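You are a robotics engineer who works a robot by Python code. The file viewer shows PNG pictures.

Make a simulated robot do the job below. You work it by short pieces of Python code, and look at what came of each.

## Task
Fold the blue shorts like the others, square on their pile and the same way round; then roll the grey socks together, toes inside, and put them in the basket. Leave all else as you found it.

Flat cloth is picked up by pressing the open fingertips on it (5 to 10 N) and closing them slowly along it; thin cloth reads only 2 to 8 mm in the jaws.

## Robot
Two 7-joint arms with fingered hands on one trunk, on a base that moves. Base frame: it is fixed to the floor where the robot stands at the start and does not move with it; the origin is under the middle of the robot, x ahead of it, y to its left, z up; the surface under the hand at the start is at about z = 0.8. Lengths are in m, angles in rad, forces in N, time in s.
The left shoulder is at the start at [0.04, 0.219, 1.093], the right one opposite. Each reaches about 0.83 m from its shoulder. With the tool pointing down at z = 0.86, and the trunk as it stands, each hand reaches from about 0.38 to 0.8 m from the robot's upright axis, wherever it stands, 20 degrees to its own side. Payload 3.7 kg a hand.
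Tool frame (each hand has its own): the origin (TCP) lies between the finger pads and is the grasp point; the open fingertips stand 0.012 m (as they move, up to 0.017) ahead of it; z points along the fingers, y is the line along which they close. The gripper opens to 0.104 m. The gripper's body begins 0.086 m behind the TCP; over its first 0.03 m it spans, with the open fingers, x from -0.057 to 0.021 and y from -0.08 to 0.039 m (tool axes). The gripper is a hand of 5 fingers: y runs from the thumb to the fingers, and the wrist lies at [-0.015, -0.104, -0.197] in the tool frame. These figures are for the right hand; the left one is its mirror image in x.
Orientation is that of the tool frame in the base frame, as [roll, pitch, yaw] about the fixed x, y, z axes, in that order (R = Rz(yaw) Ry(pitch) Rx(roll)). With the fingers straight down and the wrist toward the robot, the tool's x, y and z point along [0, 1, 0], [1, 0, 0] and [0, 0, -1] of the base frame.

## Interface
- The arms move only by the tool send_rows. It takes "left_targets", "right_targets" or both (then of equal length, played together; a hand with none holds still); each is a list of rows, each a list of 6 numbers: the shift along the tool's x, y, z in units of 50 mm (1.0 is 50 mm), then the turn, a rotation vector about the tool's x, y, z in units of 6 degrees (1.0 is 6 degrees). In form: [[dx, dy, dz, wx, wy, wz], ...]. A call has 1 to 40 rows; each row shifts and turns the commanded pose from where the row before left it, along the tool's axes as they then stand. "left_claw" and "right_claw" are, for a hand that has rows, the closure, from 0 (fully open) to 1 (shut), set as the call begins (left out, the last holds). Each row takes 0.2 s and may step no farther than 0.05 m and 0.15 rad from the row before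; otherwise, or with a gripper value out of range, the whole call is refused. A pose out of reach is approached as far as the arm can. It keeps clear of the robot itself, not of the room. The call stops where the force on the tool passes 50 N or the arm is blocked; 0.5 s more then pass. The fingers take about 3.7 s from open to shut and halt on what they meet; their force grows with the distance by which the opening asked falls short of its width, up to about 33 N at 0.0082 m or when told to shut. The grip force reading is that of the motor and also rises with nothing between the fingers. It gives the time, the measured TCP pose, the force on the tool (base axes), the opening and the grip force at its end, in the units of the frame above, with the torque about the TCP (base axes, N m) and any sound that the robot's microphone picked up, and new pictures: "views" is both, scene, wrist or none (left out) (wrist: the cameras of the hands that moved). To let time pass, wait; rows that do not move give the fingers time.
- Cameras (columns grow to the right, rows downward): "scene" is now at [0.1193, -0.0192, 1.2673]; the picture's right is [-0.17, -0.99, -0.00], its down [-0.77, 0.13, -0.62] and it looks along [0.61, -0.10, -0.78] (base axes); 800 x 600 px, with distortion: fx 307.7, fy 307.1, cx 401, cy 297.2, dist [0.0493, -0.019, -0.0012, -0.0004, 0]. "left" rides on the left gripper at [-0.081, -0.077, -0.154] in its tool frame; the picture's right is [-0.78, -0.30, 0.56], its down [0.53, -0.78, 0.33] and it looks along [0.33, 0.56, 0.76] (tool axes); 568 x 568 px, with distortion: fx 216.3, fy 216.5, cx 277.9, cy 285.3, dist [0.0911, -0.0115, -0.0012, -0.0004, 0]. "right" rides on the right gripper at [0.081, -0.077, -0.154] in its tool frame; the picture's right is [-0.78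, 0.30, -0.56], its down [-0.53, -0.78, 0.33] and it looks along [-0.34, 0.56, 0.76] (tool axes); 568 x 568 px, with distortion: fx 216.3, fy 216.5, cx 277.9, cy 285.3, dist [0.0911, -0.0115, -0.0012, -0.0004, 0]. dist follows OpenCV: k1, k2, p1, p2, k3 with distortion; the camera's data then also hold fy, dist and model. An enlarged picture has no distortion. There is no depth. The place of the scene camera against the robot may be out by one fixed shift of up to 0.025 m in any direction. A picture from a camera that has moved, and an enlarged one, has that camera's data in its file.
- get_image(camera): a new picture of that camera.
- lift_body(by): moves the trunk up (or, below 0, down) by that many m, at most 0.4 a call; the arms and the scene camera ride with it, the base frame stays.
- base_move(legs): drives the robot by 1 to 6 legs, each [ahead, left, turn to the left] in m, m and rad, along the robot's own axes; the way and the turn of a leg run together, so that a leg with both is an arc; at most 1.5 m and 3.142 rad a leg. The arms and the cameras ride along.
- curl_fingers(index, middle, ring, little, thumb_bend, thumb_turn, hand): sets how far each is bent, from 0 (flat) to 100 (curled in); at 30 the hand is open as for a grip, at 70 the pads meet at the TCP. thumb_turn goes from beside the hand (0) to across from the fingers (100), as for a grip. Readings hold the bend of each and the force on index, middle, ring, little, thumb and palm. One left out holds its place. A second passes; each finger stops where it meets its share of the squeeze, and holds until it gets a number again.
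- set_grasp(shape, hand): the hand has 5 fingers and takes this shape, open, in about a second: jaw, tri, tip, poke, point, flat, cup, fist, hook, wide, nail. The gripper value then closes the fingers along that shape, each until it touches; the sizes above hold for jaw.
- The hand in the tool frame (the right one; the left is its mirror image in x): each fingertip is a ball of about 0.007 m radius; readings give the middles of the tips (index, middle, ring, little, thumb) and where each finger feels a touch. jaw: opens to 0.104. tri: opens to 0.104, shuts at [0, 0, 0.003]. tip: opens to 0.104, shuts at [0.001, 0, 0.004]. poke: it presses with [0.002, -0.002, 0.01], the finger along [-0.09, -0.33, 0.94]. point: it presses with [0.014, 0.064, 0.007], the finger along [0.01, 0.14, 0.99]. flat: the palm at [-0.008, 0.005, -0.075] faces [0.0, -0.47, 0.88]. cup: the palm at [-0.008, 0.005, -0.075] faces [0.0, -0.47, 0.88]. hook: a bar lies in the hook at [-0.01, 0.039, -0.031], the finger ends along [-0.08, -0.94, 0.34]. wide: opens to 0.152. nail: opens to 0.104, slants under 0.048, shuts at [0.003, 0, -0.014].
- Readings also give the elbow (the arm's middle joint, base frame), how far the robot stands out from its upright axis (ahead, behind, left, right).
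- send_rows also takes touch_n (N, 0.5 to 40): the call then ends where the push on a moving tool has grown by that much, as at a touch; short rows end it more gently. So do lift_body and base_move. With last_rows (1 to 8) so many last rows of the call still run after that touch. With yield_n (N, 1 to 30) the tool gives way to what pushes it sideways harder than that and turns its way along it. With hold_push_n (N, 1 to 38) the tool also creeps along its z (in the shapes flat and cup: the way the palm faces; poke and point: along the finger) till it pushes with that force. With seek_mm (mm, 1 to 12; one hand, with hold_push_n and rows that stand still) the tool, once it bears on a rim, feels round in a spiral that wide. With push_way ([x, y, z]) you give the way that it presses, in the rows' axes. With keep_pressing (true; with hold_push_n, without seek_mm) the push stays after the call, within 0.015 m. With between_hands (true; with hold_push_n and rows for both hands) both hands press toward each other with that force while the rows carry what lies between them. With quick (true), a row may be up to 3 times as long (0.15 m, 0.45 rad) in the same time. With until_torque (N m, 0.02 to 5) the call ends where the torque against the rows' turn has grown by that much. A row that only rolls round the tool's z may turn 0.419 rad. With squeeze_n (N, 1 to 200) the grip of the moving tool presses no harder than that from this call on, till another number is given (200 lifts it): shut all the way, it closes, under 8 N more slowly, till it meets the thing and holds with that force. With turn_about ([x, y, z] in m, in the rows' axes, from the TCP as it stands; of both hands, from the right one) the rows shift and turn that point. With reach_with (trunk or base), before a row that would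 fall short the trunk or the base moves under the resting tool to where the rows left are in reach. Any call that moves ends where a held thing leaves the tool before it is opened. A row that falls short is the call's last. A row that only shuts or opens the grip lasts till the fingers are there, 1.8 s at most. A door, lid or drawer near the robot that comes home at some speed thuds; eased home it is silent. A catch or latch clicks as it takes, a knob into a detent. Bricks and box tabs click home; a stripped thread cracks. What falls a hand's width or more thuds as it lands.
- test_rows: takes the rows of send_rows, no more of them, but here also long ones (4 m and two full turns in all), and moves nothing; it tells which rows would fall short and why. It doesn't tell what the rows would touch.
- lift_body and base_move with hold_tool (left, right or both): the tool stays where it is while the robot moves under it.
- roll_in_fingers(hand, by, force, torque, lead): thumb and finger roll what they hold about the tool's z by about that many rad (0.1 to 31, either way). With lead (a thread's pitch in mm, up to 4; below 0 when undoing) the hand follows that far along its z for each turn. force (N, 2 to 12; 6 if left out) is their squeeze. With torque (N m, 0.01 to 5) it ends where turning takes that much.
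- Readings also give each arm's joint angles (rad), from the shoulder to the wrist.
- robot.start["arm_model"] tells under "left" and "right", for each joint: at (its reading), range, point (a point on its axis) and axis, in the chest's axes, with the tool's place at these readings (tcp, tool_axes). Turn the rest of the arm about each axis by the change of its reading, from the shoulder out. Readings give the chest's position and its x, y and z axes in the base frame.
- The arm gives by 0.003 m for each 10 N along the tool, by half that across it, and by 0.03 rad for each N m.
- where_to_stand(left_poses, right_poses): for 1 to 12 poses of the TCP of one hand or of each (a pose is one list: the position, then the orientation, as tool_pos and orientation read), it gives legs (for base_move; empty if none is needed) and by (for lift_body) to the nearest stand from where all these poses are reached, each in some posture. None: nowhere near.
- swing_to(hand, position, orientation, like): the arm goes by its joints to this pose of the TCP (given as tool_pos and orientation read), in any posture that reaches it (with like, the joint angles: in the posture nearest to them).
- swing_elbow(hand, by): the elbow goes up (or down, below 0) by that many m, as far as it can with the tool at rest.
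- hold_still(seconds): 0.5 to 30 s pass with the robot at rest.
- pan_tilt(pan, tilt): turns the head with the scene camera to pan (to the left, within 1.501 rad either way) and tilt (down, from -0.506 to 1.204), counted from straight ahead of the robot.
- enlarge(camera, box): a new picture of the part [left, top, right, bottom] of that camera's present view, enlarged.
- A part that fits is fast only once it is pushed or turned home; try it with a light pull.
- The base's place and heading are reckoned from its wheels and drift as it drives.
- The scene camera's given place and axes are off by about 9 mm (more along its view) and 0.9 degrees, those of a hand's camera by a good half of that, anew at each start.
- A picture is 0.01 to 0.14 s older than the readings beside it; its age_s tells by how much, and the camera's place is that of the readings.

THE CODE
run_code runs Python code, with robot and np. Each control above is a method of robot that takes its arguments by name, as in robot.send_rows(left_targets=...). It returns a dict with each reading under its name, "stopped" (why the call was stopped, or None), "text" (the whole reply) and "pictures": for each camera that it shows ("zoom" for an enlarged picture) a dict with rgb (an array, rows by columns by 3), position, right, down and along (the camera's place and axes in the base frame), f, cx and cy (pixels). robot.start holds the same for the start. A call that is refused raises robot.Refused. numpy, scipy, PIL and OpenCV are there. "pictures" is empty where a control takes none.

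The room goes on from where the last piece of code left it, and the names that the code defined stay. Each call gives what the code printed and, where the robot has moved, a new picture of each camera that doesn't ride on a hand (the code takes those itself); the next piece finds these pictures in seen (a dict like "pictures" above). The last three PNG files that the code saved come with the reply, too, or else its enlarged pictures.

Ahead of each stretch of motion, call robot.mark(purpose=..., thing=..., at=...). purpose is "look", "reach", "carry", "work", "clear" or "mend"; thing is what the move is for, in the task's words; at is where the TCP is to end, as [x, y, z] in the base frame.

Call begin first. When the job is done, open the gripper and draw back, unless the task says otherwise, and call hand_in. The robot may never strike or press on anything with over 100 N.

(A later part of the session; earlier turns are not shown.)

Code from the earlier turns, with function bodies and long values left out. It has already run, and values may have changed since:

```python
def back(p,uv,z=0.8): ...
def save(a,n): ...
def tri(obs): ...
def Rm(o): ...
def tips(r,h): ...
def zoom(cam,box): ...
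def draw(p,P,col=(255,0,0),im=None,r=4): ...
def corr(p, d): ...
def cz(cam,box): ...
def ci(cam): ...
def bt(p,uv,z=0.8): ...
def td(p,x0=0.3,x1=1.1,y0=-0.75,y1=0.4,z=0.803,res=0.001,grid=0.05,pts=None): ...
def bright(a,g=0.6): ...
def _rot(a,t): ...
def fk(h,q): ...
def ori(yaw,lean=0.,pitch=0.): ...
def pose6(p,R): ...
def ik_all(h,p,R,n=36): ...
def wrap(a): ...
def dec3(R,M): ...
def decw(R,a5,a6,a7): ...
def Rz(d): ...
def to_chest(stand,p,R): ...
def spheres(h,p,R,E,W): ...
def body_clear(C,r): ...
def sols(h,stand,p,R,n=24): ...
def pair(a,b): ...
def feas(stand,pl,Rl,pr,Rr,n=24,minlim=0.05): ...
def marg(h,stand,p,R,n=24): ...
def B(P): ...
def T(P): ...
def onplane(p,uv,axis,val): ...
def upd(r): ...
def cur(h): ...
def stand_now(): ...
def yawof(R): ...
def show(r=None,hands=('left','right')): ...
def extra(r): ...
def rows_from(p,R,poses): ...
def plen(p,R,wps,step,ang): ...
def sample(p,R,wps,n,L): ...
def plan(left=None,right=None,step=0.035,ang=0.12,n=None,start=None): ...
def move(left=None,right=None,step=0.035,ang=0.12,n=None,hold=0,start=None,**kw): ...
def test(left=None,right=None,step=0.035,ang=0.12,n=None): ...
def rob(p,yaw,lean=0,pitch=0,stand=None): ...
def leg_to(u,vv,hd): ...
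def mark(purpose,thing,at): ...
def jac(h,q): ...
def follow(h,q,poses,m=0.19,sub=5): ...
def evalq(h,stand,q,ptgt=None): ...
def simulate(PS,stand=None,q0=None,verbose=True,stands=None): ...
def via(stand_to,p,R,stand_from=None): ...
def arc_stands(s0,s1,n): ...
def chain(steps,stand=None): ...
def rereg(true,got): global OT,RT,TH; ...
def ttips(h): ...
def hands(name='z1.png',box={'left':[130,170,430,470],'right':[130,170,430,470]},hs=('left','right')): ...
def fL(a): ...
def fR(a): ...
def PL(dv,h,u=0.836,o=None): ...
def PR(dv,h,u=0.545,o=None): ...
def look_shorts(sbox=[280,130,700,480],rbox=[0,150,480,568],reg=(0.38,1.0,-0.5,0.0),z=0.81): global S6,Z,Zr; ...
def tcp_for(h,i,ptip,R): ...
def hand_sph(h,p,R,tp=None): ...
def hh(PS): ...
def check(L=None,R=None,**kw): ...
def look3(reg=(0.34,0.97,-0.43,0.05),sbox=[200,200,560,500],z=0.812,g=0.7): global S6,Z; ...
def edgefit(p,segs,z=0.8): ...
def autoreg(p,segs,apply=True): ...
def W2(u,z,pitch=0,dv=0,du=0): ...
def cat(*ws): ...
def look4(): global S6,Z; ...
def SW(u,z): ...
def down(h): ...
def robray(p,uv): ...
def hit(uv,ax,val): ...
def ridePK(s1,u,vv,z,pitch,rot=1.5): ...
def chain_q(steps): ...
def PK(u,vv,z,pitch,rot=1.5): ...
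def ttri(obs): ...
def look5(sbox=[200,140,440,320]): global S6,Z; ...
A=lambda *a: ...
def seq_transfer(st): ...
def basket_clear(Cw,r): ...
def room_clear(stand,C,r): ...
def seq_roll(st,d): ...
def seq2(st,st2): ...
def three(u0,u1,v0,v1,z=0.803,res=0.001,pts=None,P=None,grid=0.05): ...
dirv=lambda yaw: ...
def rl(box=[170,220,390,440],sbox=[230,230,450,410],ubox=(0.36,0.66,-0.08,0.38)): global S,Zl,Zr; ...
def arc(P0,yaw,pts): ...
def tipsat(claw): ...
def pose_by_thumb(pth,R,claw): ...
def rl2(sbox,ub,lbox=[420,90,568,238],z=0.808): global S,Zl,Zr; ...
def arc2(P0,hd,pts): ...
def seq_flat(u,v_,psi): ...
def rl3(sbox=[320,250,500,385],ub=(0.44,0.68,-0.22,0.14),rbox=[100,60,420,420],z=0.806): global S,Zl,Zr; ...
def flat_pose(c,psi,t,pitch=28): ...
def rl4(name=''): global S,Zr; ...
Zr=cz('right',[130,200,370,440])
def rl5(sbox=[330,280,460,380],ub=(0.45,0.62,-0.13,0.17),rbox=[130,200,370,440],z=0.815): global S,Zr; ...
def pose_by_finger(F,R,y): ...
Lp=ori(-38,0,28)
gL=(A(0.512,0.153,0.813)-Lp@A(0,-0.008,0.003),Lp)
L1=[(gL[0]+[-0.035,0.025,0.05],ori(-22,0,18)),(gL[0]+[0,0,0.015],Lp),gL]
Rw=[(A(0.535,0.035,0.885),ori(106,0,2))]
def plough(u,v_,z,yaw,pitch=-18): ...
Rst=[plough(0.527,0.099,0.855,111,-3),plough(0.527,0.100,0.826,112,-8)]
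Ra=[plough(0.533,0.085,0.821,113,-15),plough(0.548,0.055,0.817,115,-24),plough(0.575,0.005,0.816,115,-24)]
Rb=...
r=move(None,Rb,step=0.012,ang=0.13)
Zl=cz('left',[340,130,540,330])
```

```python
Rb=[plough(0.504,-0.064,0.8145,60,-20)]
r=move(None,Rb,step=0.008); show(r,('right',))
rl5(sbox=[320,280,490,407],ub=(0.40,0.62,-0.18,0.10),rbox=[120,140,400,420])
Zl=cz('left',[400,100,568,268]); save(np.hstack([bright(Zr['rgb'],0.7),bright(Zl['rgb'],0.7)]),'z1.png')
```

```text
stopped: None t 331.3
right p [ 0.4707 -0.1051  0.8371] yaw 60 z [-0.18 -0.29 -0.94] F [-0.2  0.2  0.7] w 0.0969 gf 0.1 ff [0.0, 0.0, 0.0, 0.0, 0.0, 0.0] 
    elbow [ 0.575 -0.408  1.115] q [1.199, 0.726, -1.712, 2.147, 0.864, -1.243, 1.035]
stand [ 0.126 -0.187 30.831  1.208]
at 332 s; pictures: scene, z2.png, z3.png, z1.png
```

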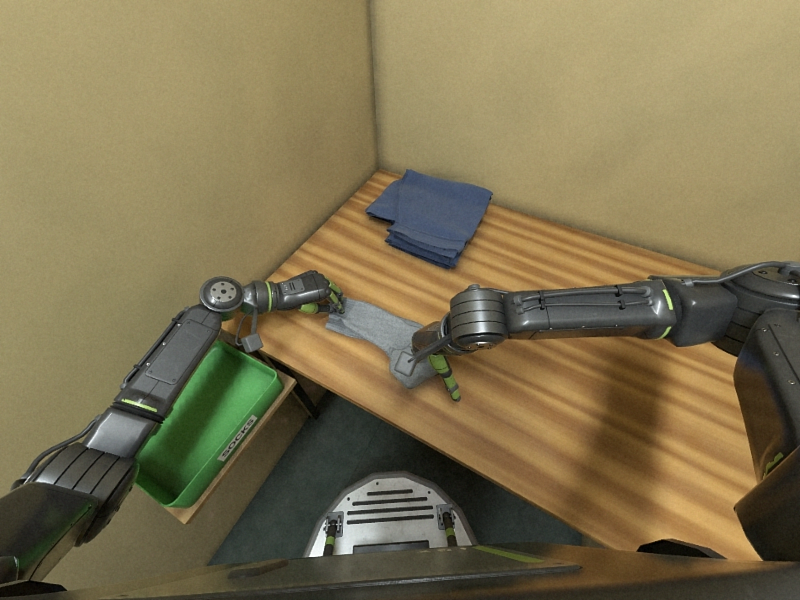

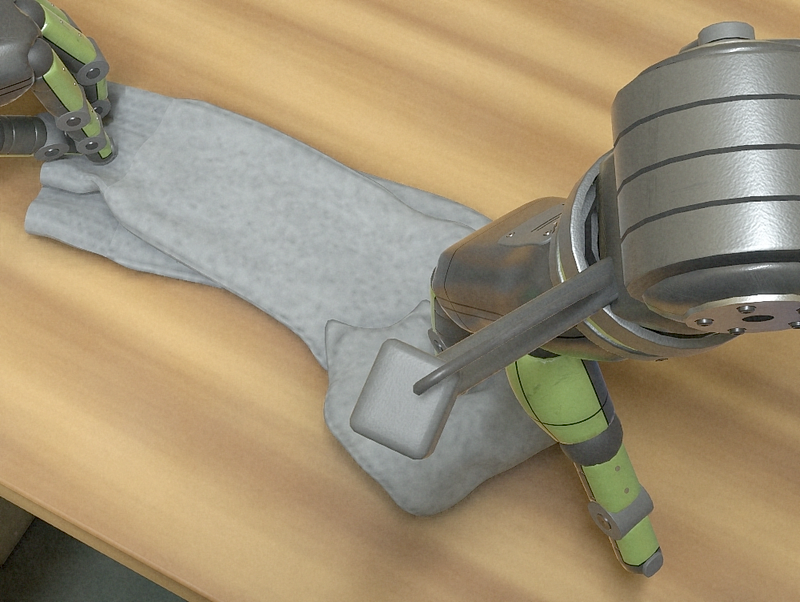

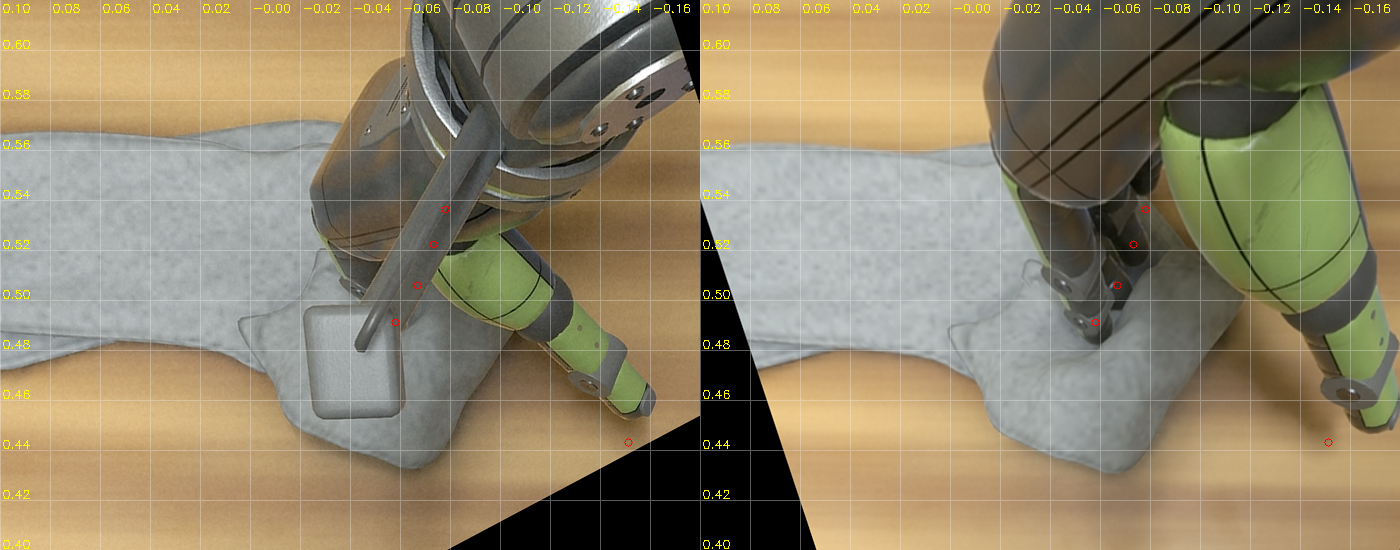

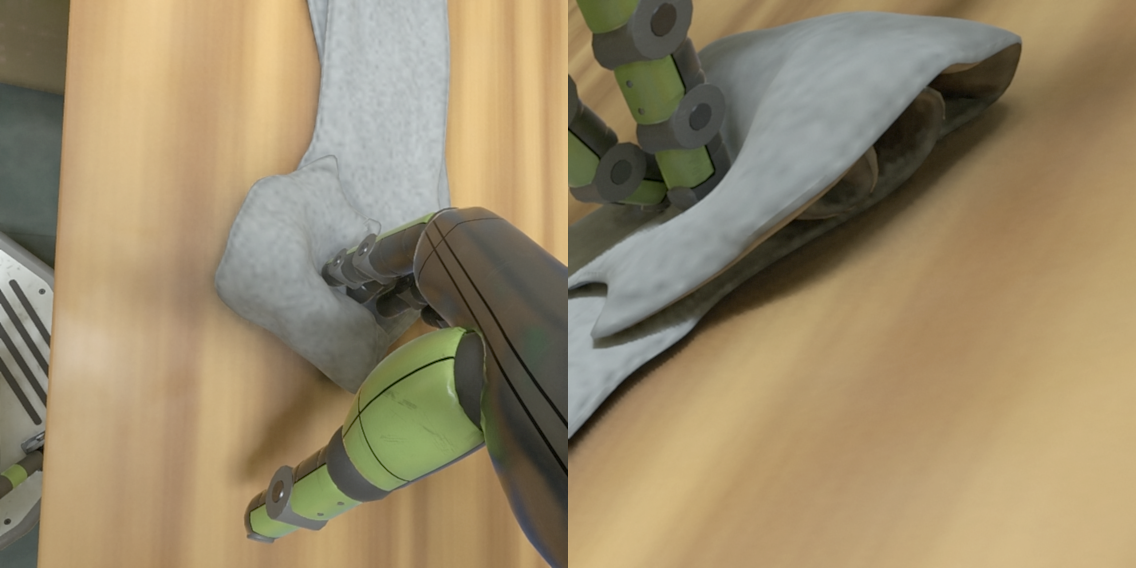

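```python
tp=ttips('right'); F0=tp[0]*0.65+tp[1]*0.35; F0[2]=0.8145; print(F0)
R1=[pose_by_finger(F0,ori(58,0,p),y) for p,y in [(-14,0.050),(-7,0.043),(1,0.036),(7,0.031),(9,0.030)]]
for p,R in R1: print(p.round(4))
print('thumb',(R1[-1][0]+R1[-1][1]@A(0,-0.030,0.003)).round(4))
check(None,R1,n=10)
mark('work','grey socks',R1[-1][0])
r=move(None,R1,n=10,right_claw=0.56); show(r,('right',)); print(ttips('right').round(4))
rl5(sbox=[320,280,490,407],ub=(0.40,0.62,-0.18,0.10),rbox=[150,180,400,430])
Zl=cz('left',[400,100,568,268]); save(np.hstack([bright(Zr['rgb'],0.7),bright(Zl['rgb'],0.7)]),'z1.png')
```

```text
[ 0.4965 -0.061   0.8145]
[ 0.4712 -0.1014  0.8301]
[ 0.4741 -0.0968  0.8233]
[ 0.4774 -0.0916  0.8175]
[ 0.4799 -0.0875  0.8143]
[ 0.4805 -0.0866  0.8134]
thumb [ 0.465  -0.1114  0.8057]
  sim left  room 0.038 body 0.113 lim 0.85 err 0.000 E [0.089 0.2   0.948] q [ 0.4   0.45 -0.44  1.39  1.58 -0.97 -1.22]
  sim right room 0.109 body 0.087 lim 0.80 err 0.000 E [ 0.533 -0.468  1.072] q [ 0.89  0.88 -1.73  2.24 -0.01 -1.01  1.34]
  sim pair 0.184
  hands min 0.154 end 0.154 rows 10
stopped: None t 334.0
right p [ 0.4807 -0.0872  0.8143] yaw 58 z [ 0.09  0.13 -0.99] F [-0.1 -1.   1.7] w 0.0467 gf 0.1 ff [0.0, 0.0, 0.0, 0.0, 2.2, 0.0] 
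    elbow [ 0.542 -0.464  1.072] q [0.92, 0.86, -1.759, 2.248, -0.01, -1.044, 1.354]
stand [ 0.126 -0.187 30.831  1.209]
[[ 0.4925 -0.0584  0.8152]
 [ 0.5055 -0.0672  0.8159]
 [ 0.5206 -0.0759  0.8189]
 [ 0.533  -0.0848  0.8307]
 [ 0.4649 -0.1127  0.8063]]
at 334 s; pictures: scene, z2.png, z3.png, z1.png
```

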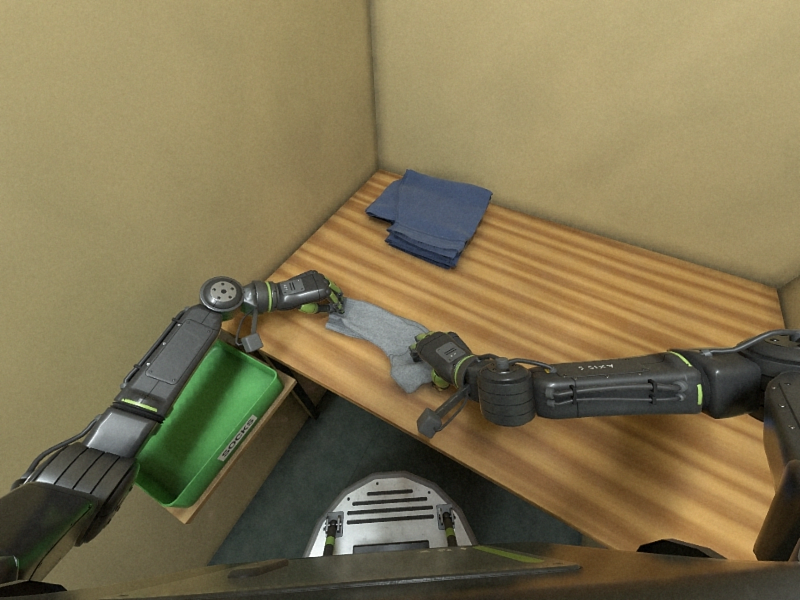

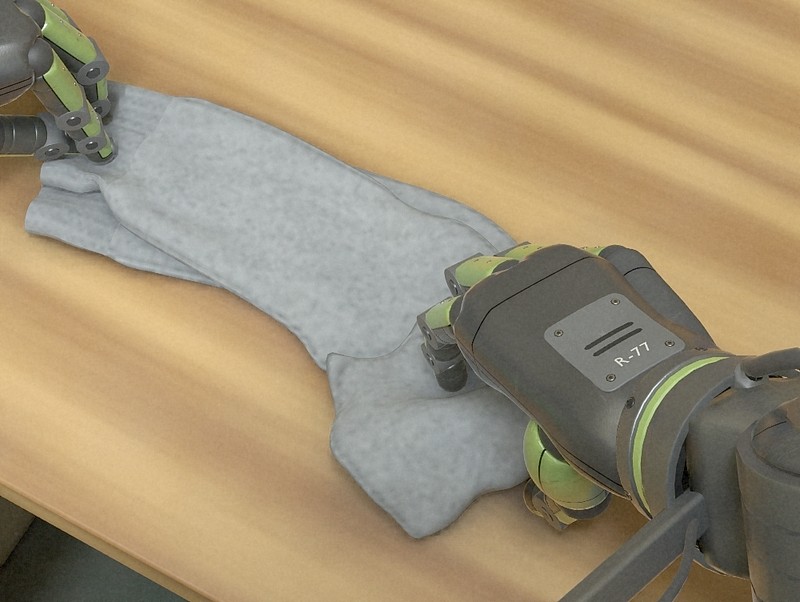

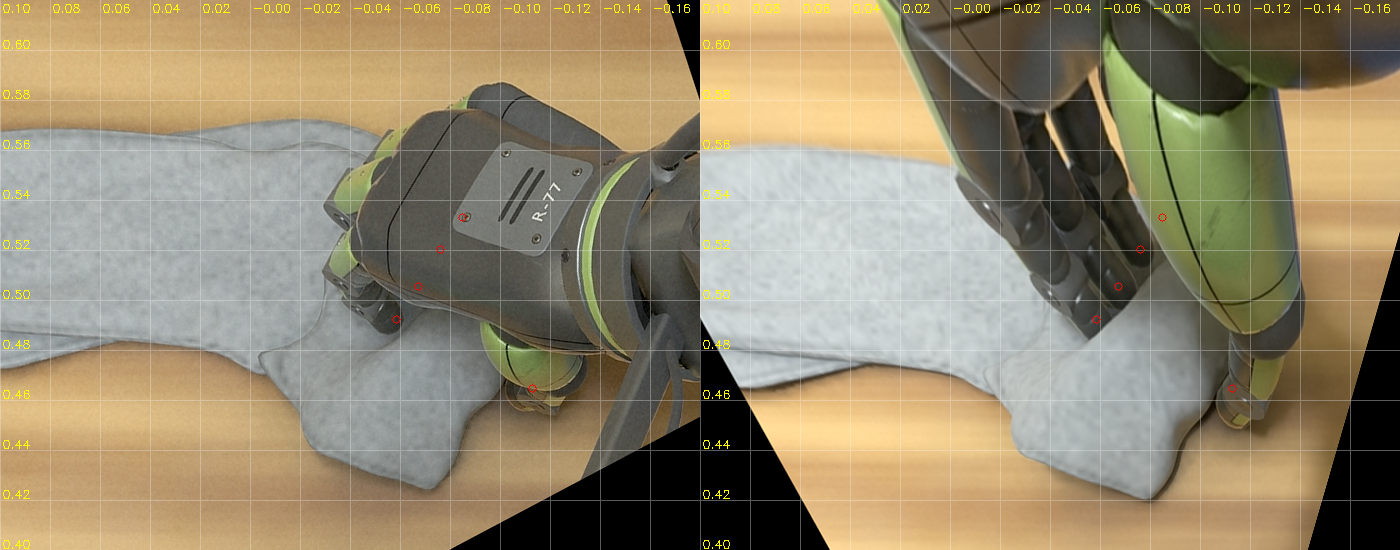

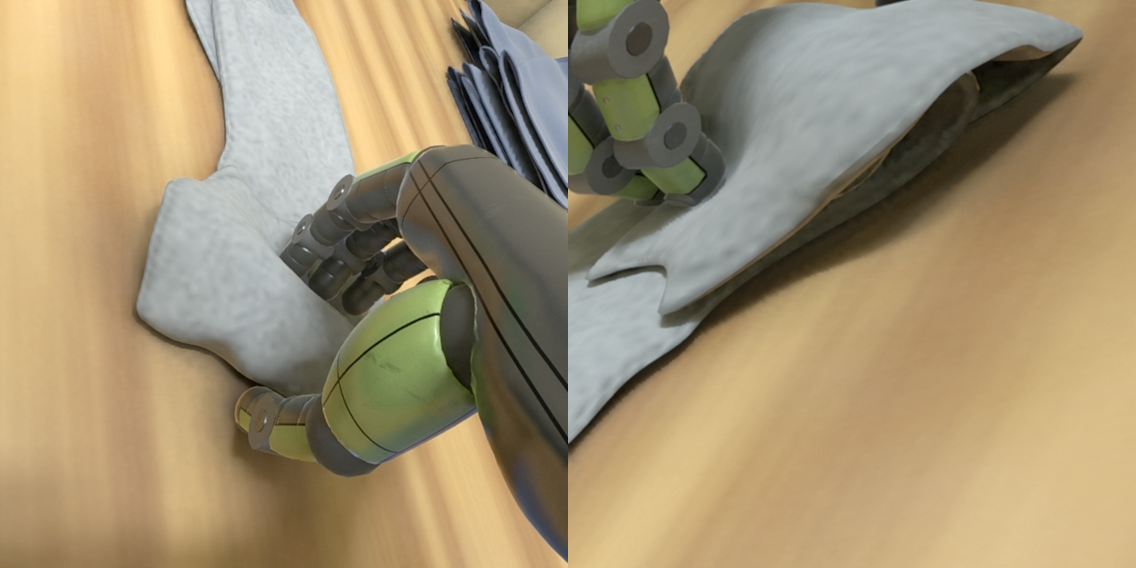

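```python
tp=ttips('right'); F0=tp[0]*0.65+tp[1]*0.35; F0[2]=0.8145
R1=[pose_by_finger(F0,ori(58,0,p),y) for p,y in [(11,0.0245),(14,0.019),(18,0.013),(21,0.009)]]
r=move(None,R1,n=7,hold=2,right_claw=1.0,squeeze_n=12); show(r,('right',)); print(ttips('right').round(4))
rl5(sbox=[320,280,490,407],ub=(0.40,0.62,-0.18,0.10),rbox=[150,180,400,430])
Zl=cz('left',[400,100,568,268]); save(np.hstack([bright(Zr['rgb'],0.7),bright(Zl['rgb'],0.7)]),'z1.png')
```

```text
stopped: None t 336.3
right p [ 0.4912 -0.0695  0.8162] yaw 58 z [ 0.19  0.3  -0.93] F [ 0.3 -0.5  5. ] w 0.0 gf 5.0 ff [0.0, 0.0, 0.1, 0.0, 4.3, 0.1] 
    elbow [ 0.525 -0.478  1.052] q [0.784, 0.873, -1.716, 2.196, -0.368, -0.96, 1.494]
stand [ 0.126 -0.187 30.831  1.209]
[[ 0.4896 -0.0586  0.8143]
 [ 0.5039 -0.0685  0.8136]
 [ 0.5148 -0.0838  0.8162]
 [ 0.5253 -0.0957  0.8282]
 [ 0.4839 -0.0809  0.8073]]
at 337 s; pictures: scene, z2.png, z3.png, z1.png
```

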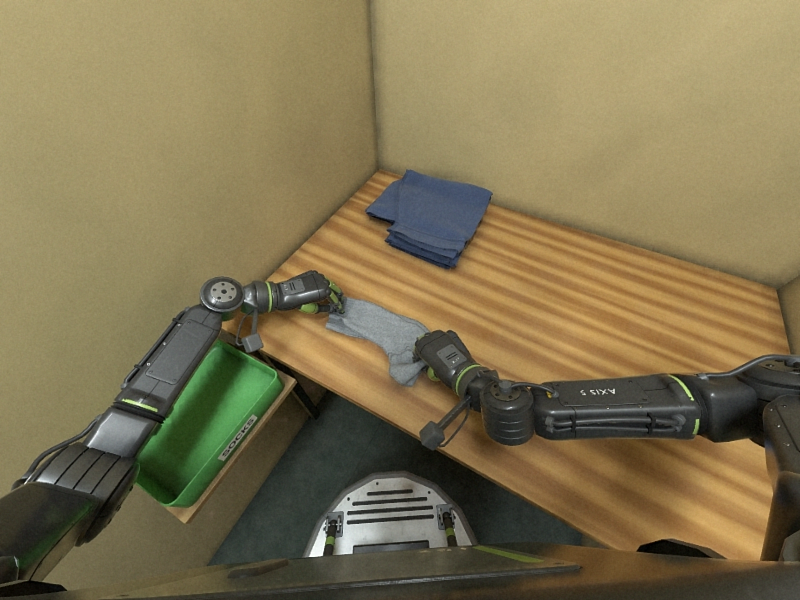

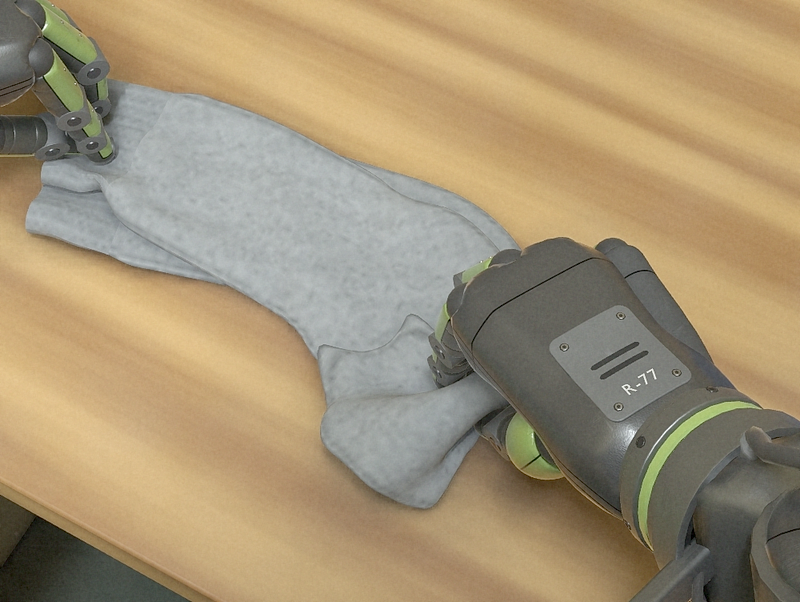

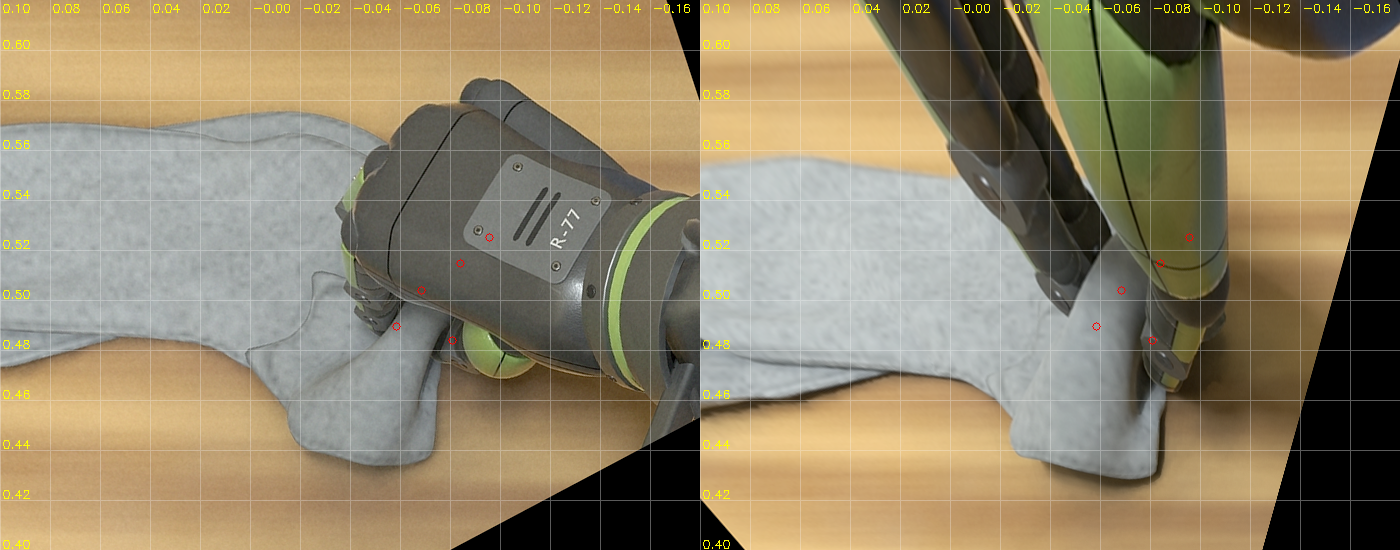

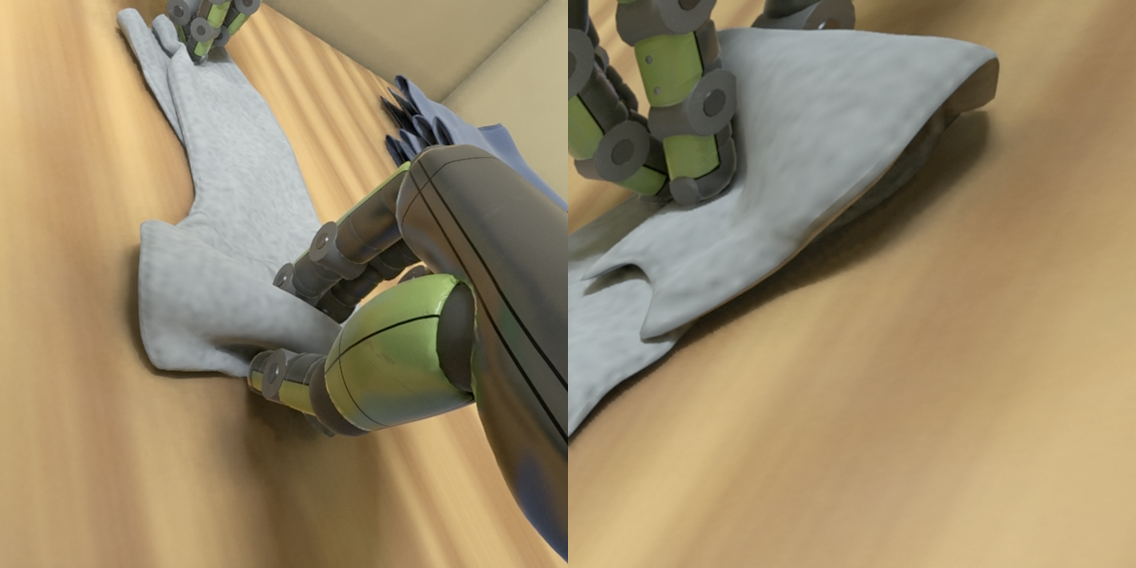

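```python
P0,_=cur('right')
R1=arc2(P0,59,[(0.004,0.020,59,15),(0.018,0.042,62,2),(0.042,0.036,67,-14),(0.062,0.017,72,-25)])
check(None,R1,step=0.012,ang=0.11)
mark('work','grey socks',R1[-1][0])
r=move(None,R1,step=0.012,ang=0.11); show(r,('right',)); print(ttips('right').round(4))
def rl6(sbox=[330,280,480,392],ub=(0.42,0.62,-0.12,0.16),lbox=[340,110,540,310]):
    rl5(sbox=sbox,ub=ub,rbox=[150,180,400,430])
    Zl=cz('left',lbox); save(np.hstack([bright(Zr['rgb'],0.7),bright(Zl['rgb'],0.7)]),'z1.png')
rl6()
```

```text
sim left  room 0.037 body 0.112 lim 0.85 err 0.000 E [0.09  0.2   0.949] q [ 0.4   0.45 -0.44  1.38  1.58 -0.97 -1.22]
  sim right room 0.108 body 0.086 lim 0.78 err 0.000 E [ 0.578 -0.309  1.143] q [ 1.35  0.45 -1.78  1.65  1.22 -1.11  0.58]
  sim pair 0.087
  hands min 0.076 end 0.076 rows 9
stopped: None t 339.4
right p [ 0.524  -0.0161  0.8302] yaw 72 z [-0.13 -0.4  -0.9 ] F [-0.1  0.1  0. ] w 0.0 gf 11.6 ff [0.1, 0.0, 0.0, 0.0, 0.0, 0.0] 
    elbow [ 0.58  -0.311  1.135] q [1.332, 0.433, -1.758, 1.651, 1.203, -1.131, 0.597]
stand [ 0.126 -0.187 30.831  1.209]
[[ 0.519  -0.0111  0.8238]
 [ 0.5346 -0.0175  0.8232]
 [ 0.5503 -0.0246  0.8298]
 [ 0.5664 -0.0242  0.8414]
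 [ 0.5191 -0.0319  0.8324]]
at 339 s; pictures: scene, z2.png, z3.png, z1.png
```

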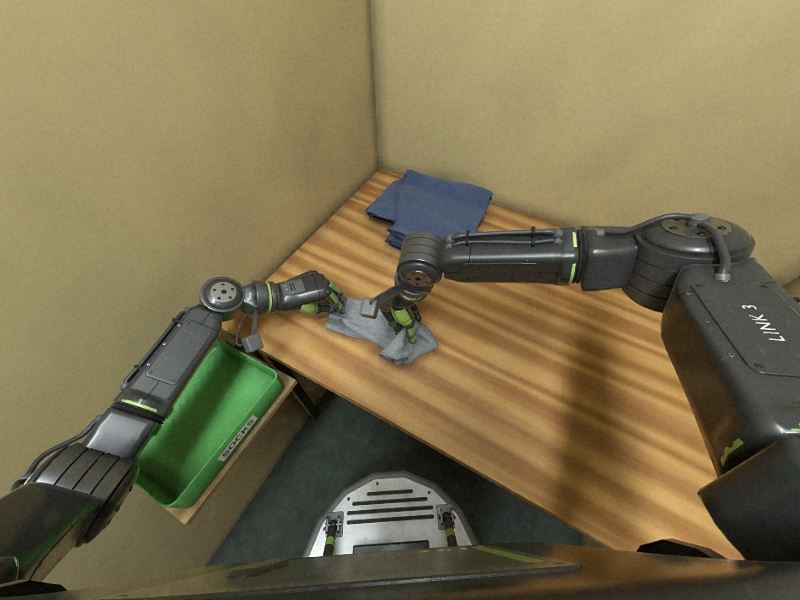

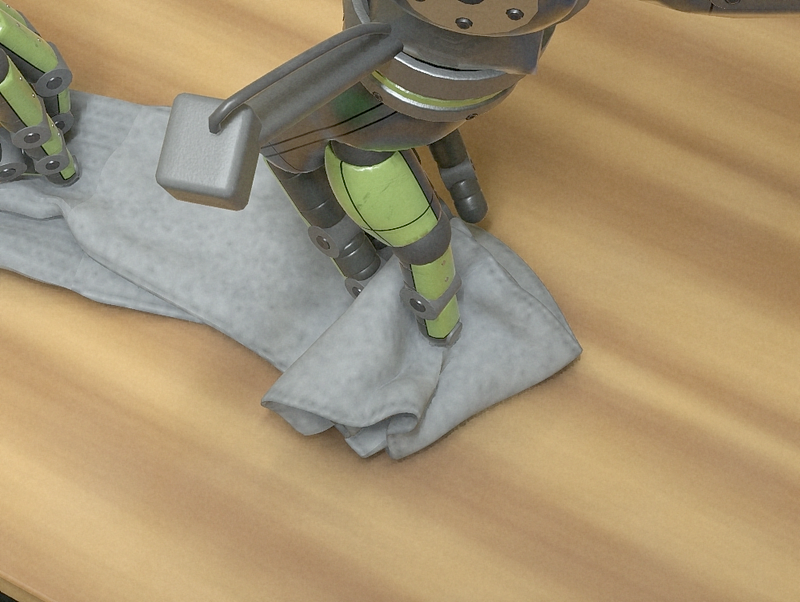

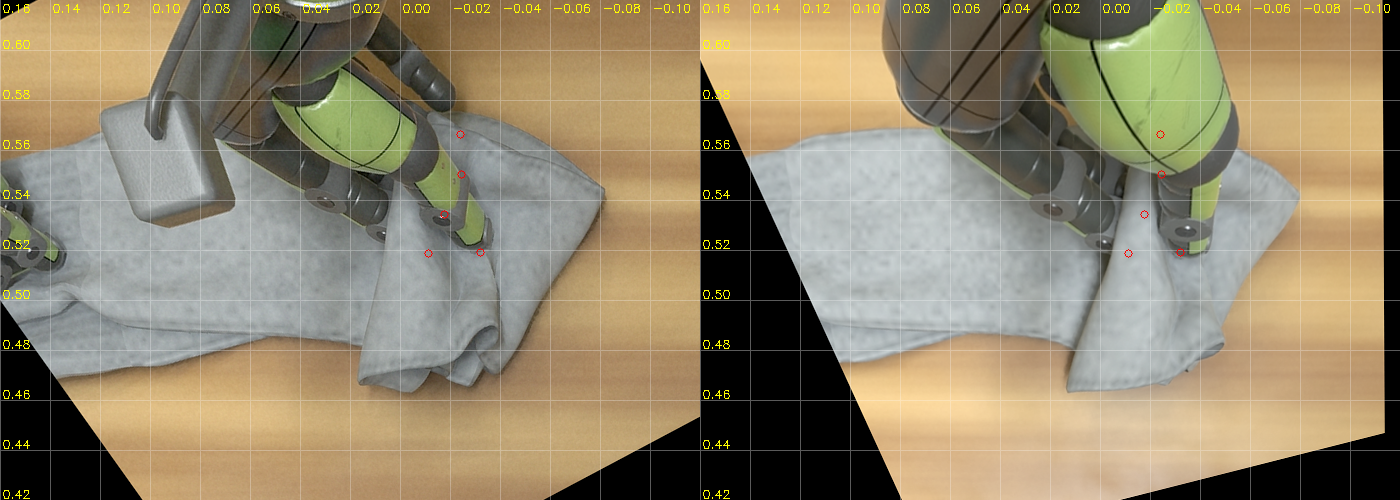

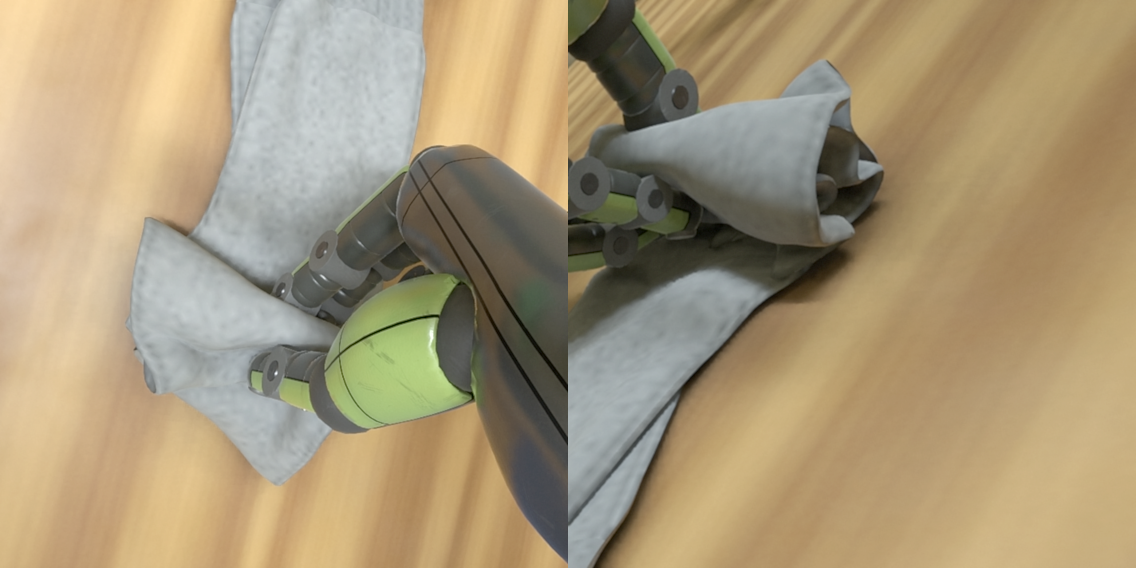

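```python
P2,_=cur('right')
R1=[(P2+0.008*dirv(74)+[0,0,0.0],ori(73,0,-14)),(P2+0.020*dirv(76)+[0,0,0.001],ori(75,0,2))]
r=move(None,R1,n=6,right_claw=0.68); show(r,('right',)); print(ttips('right').round(4))
rl6()
```

```text
stopped: None t 341.1
right p [0.5286 0.0032 0.8322] yaw 75 z [ 0.01  0.04 -1.  ] F [-0.1 -0.4 -0.2] w 0.035 gf 0.1 ff [0.1, 0.0, 0.1, 0.0, 0.0, 0.0] 
    elbow [ 0.575 -0.384  1.106] q [1.185, 0.649, -1.717, 1.895, 0.653, -0.778, 0.803]
stand [ 0.126 -0.187 30.831  1.208]
[[ 0.5294  0.0283  0.8291]
 [ 0.5453  0.0234  0.829 ]
 [ 0.5606  0.0197  0.8337]
 [ 0.5758  0.0177  0.8452]
 [ 0.5221 -0.0205  0.8279]]
at 342 s; pictures: scene, z2.png, z3.png, z1.png
```

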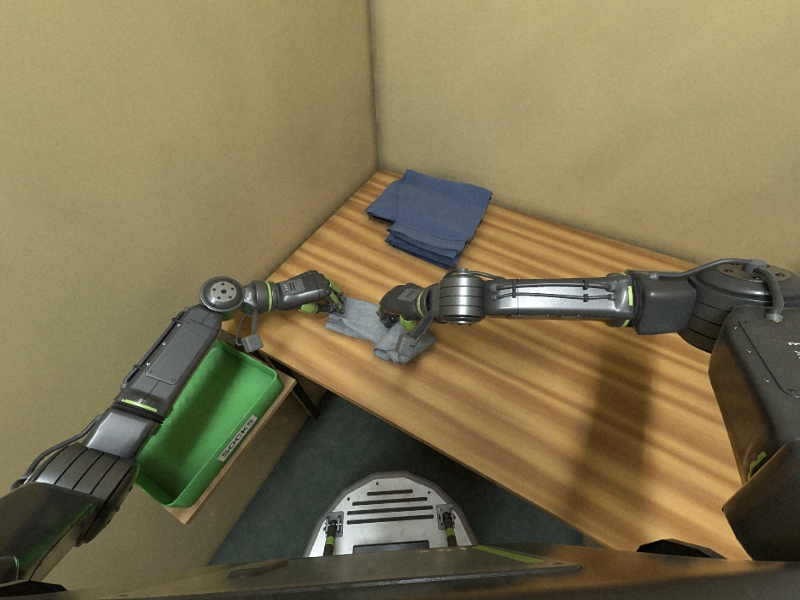

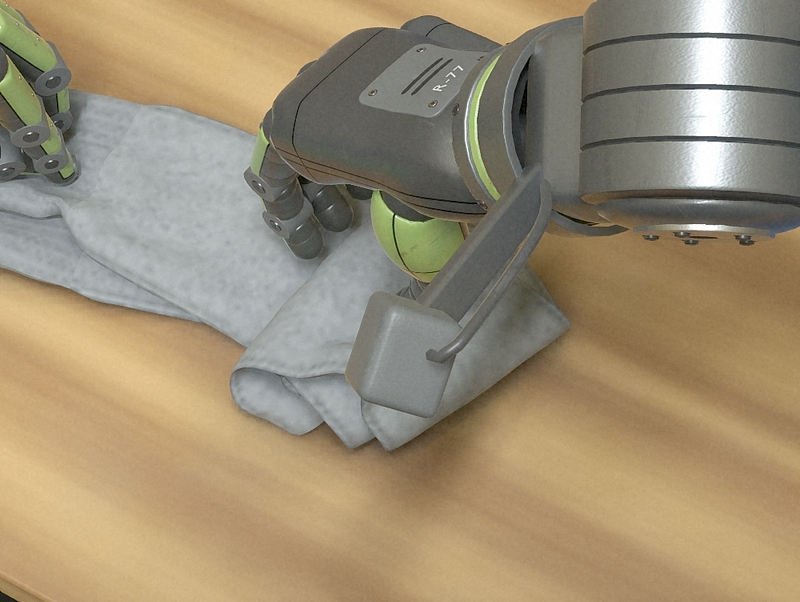

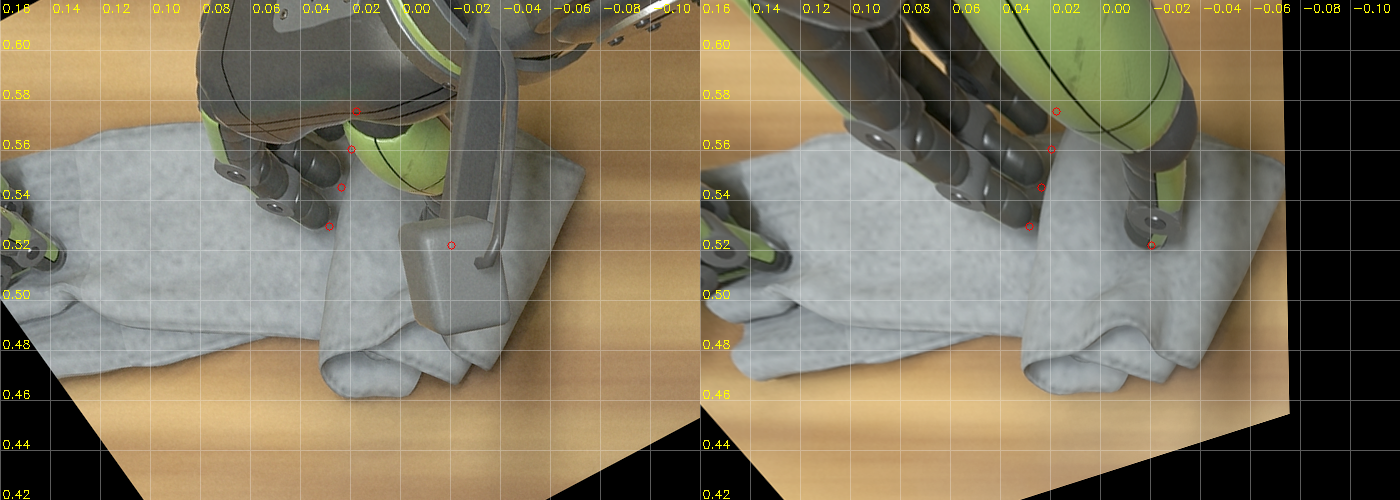

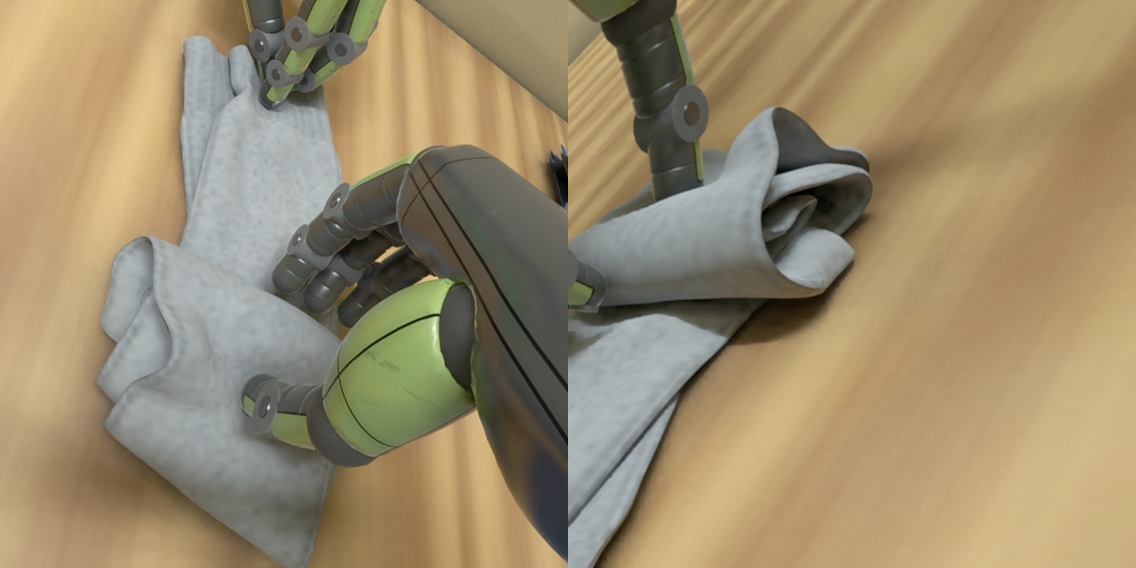

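```python
P2,_=cur('right')
Rs=ori(77,0,18); g=pose_by_thumb((0.510,-0.071,0.8085),Rs,0.47)
R1=[(P2+[0,0,0.016],ori(75,0,4)),(P2+[-0.004,-0.02,0.028],ori(76,0,11)),(g[0]+[0,0,0.028],ori(77,0,17)),(g[0]+[0,0,0.01],Rs),g]
check(None,R1,step=0.014)
mark('reach','grey socks',g[0])
r=move(None,R1,step=0.014,right_claw=0.47); print(r['stopped'],ttips('right').round(4))
Rs2=ori(77,0,11); g2=pose_by_thumb((0.510,-0.071,0.8055),Rs2,0.47)
r=move(None,[g2],n=3,hold_push_n=4); show(r); print(ttips('right').round(4))
rl6()
```

```text
sim left  room 0.038 body 0.113 lim 0.85 err 0.000 E [0.089 0.2   0.948] q [ 0.4   0.45 -0.44  1.39  1.58 -0.97 -1.22]
  sim right room 0.101 body 0.130 lim 0.86 err 0.000 E [ 0.53  -0.474  1.073] q [ 0.87  0.91 -1.57  2.02  0.15 -0.49  0.95]
  sim pair 0.090
  hands min 0.075 end 0.124 rows 7
None [[ 0.5192 -0.0054  0.8282]
 [ 0.5366 -0.0088  0.8288]
 [ 0.5525 -0.0131  0.8324]
 [ 0.5666 -0.0199  0.8447]
 [ 0.5089 -0.0709  0.8074]]
stopped: None t 344.8
left p [0.5174 0.1483 0.8133] yaw -38 z [ 0.37 -0.29 -0.88] F [-1.2 -0.3  7.2] w 0.0 gf 32.8 ff [0.0, 0.0, 0.1, 0.0, 0.1, 0.0] 
    elbow [0.097 0.196 0.949] q [0.398, 0.449, -0.445, 1.388, 1.576, -0.97, -1.22]
right p [ 0.5179 -0.0371  0.8177] yaw 78 z [ 0.04  0.19 -0.98] F [ 0.1 -1.5  4.4] w 0.0551 gf 0.0 ff [0.0, 0.0, 0.1, 0.0, 0.0, 0.0] 
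    elbow [ 0.552 -0.453  1.084] q [0.993, 0.838, -1.662, 2.012, 0.346, -0.599, 0.866]
stand [ 0.126 -0.187 30.831  1.208]
[[ 0.5203 -0.0014  0.8205]
 [ 0.537  -0.0055  0.821 ]
 [ 0.5531 -0.0092  0.8246]
 [ 0.5675 -0.0143  0.8374]
 [ 0.5105 -0.0713  0.8072]]
at 345 s; pictures: scene, z2.png, z3.png, z1.png
```

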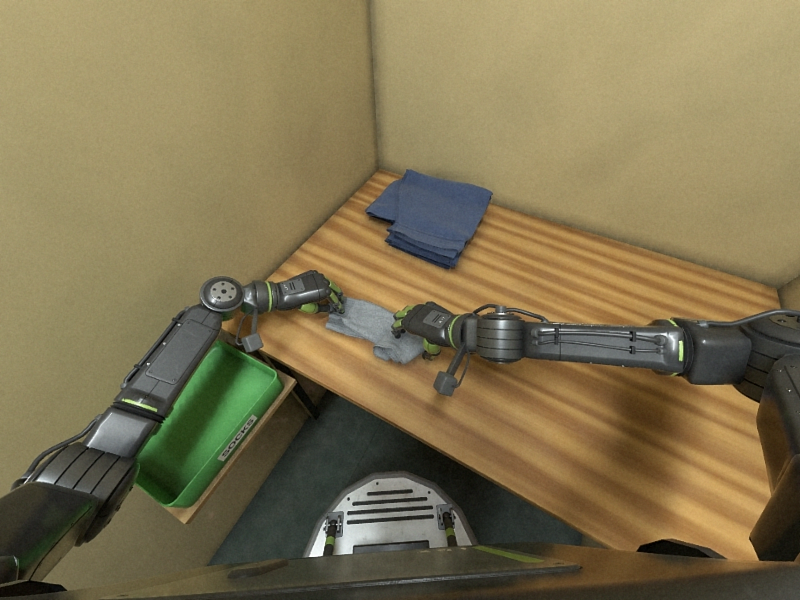

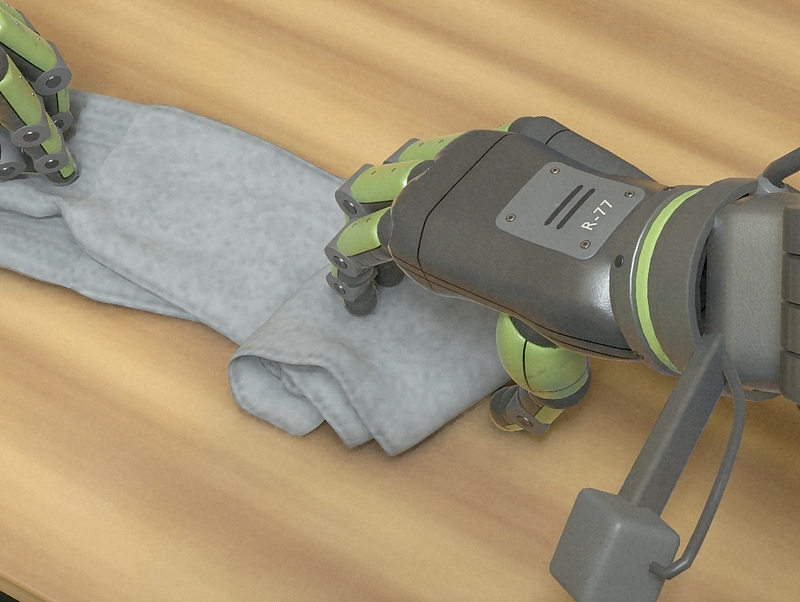

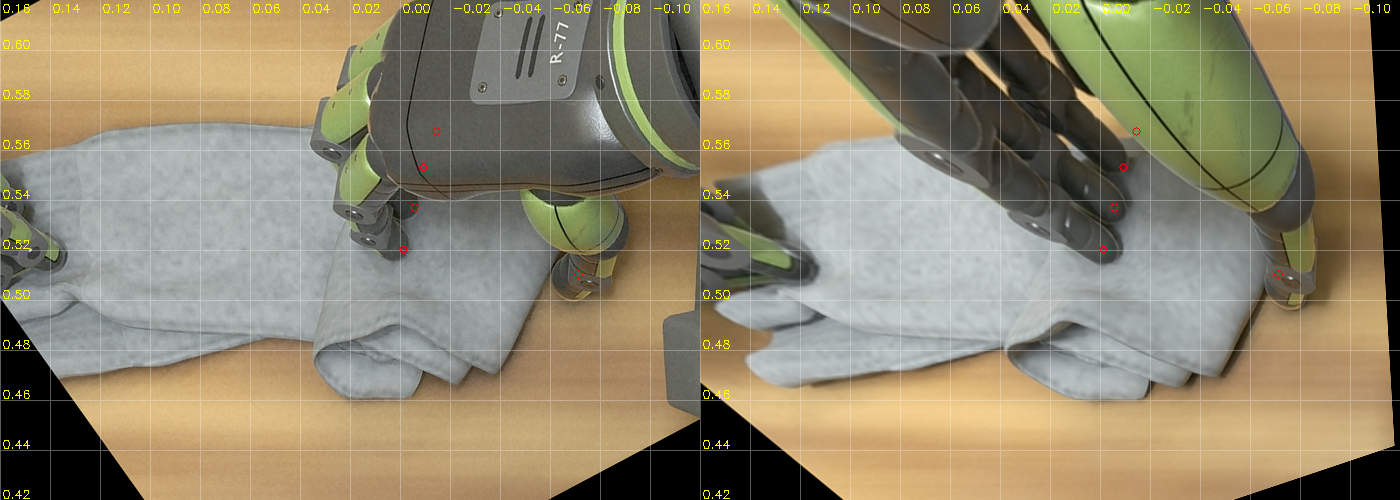

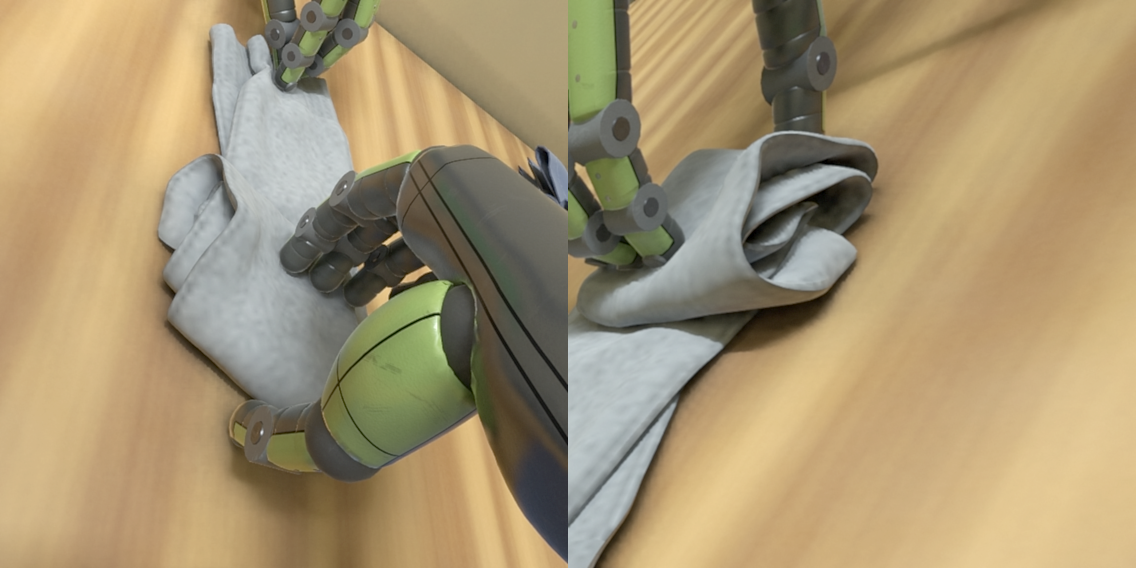

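```python
tp=ttips('right'); F0=tp[0]*0.65+tp[1]*0.35; F0[2]=0.8205
R1=[pose_by_finger(F0,ori(78,0,p),y) for p,y in [(13,0.029),(16,0.023),(20,0.017),(25,0.012),(28,0.009)]]
mark('work','grey socks',R1[-1][0])
r=move(None,R1,n=9,hold=2,right_claw=1.0,squeeze_n=12); show(r,('right',)); print(ttips('right').round(4))
rl6()
```

```text
stopped: None t 347.5
right p [ 0.5237 -0.0117  0.8204] yaw 78 z [ 0.1   0.46 -0.88] F [ 1.2 -1.5  4.4] w 0.0 gf 7.3 ff [0.1, 0.0, 0.0, 0.1, 0.0, 0.1] 
    elbow [ 0.508 -0.477  1.029] q [0.639, 0.834, -1.356, 1.929, -0.094, -0.34, 1.014]
stand [ 0.126 -0.187 30.831  1.208]
[[ 0.5197 -0.0036  0.8186]
 [ 0.5365 -0.0059  0.8196]
 [ 0.5514 -0.0173  0.8188]
 [ 0.5651 -0.0247  0.8323]
 [ 0.5225 -0.0242  0.8087]]
at 348 s; pictures: scene, z2.png, z3.png, z1.png
```

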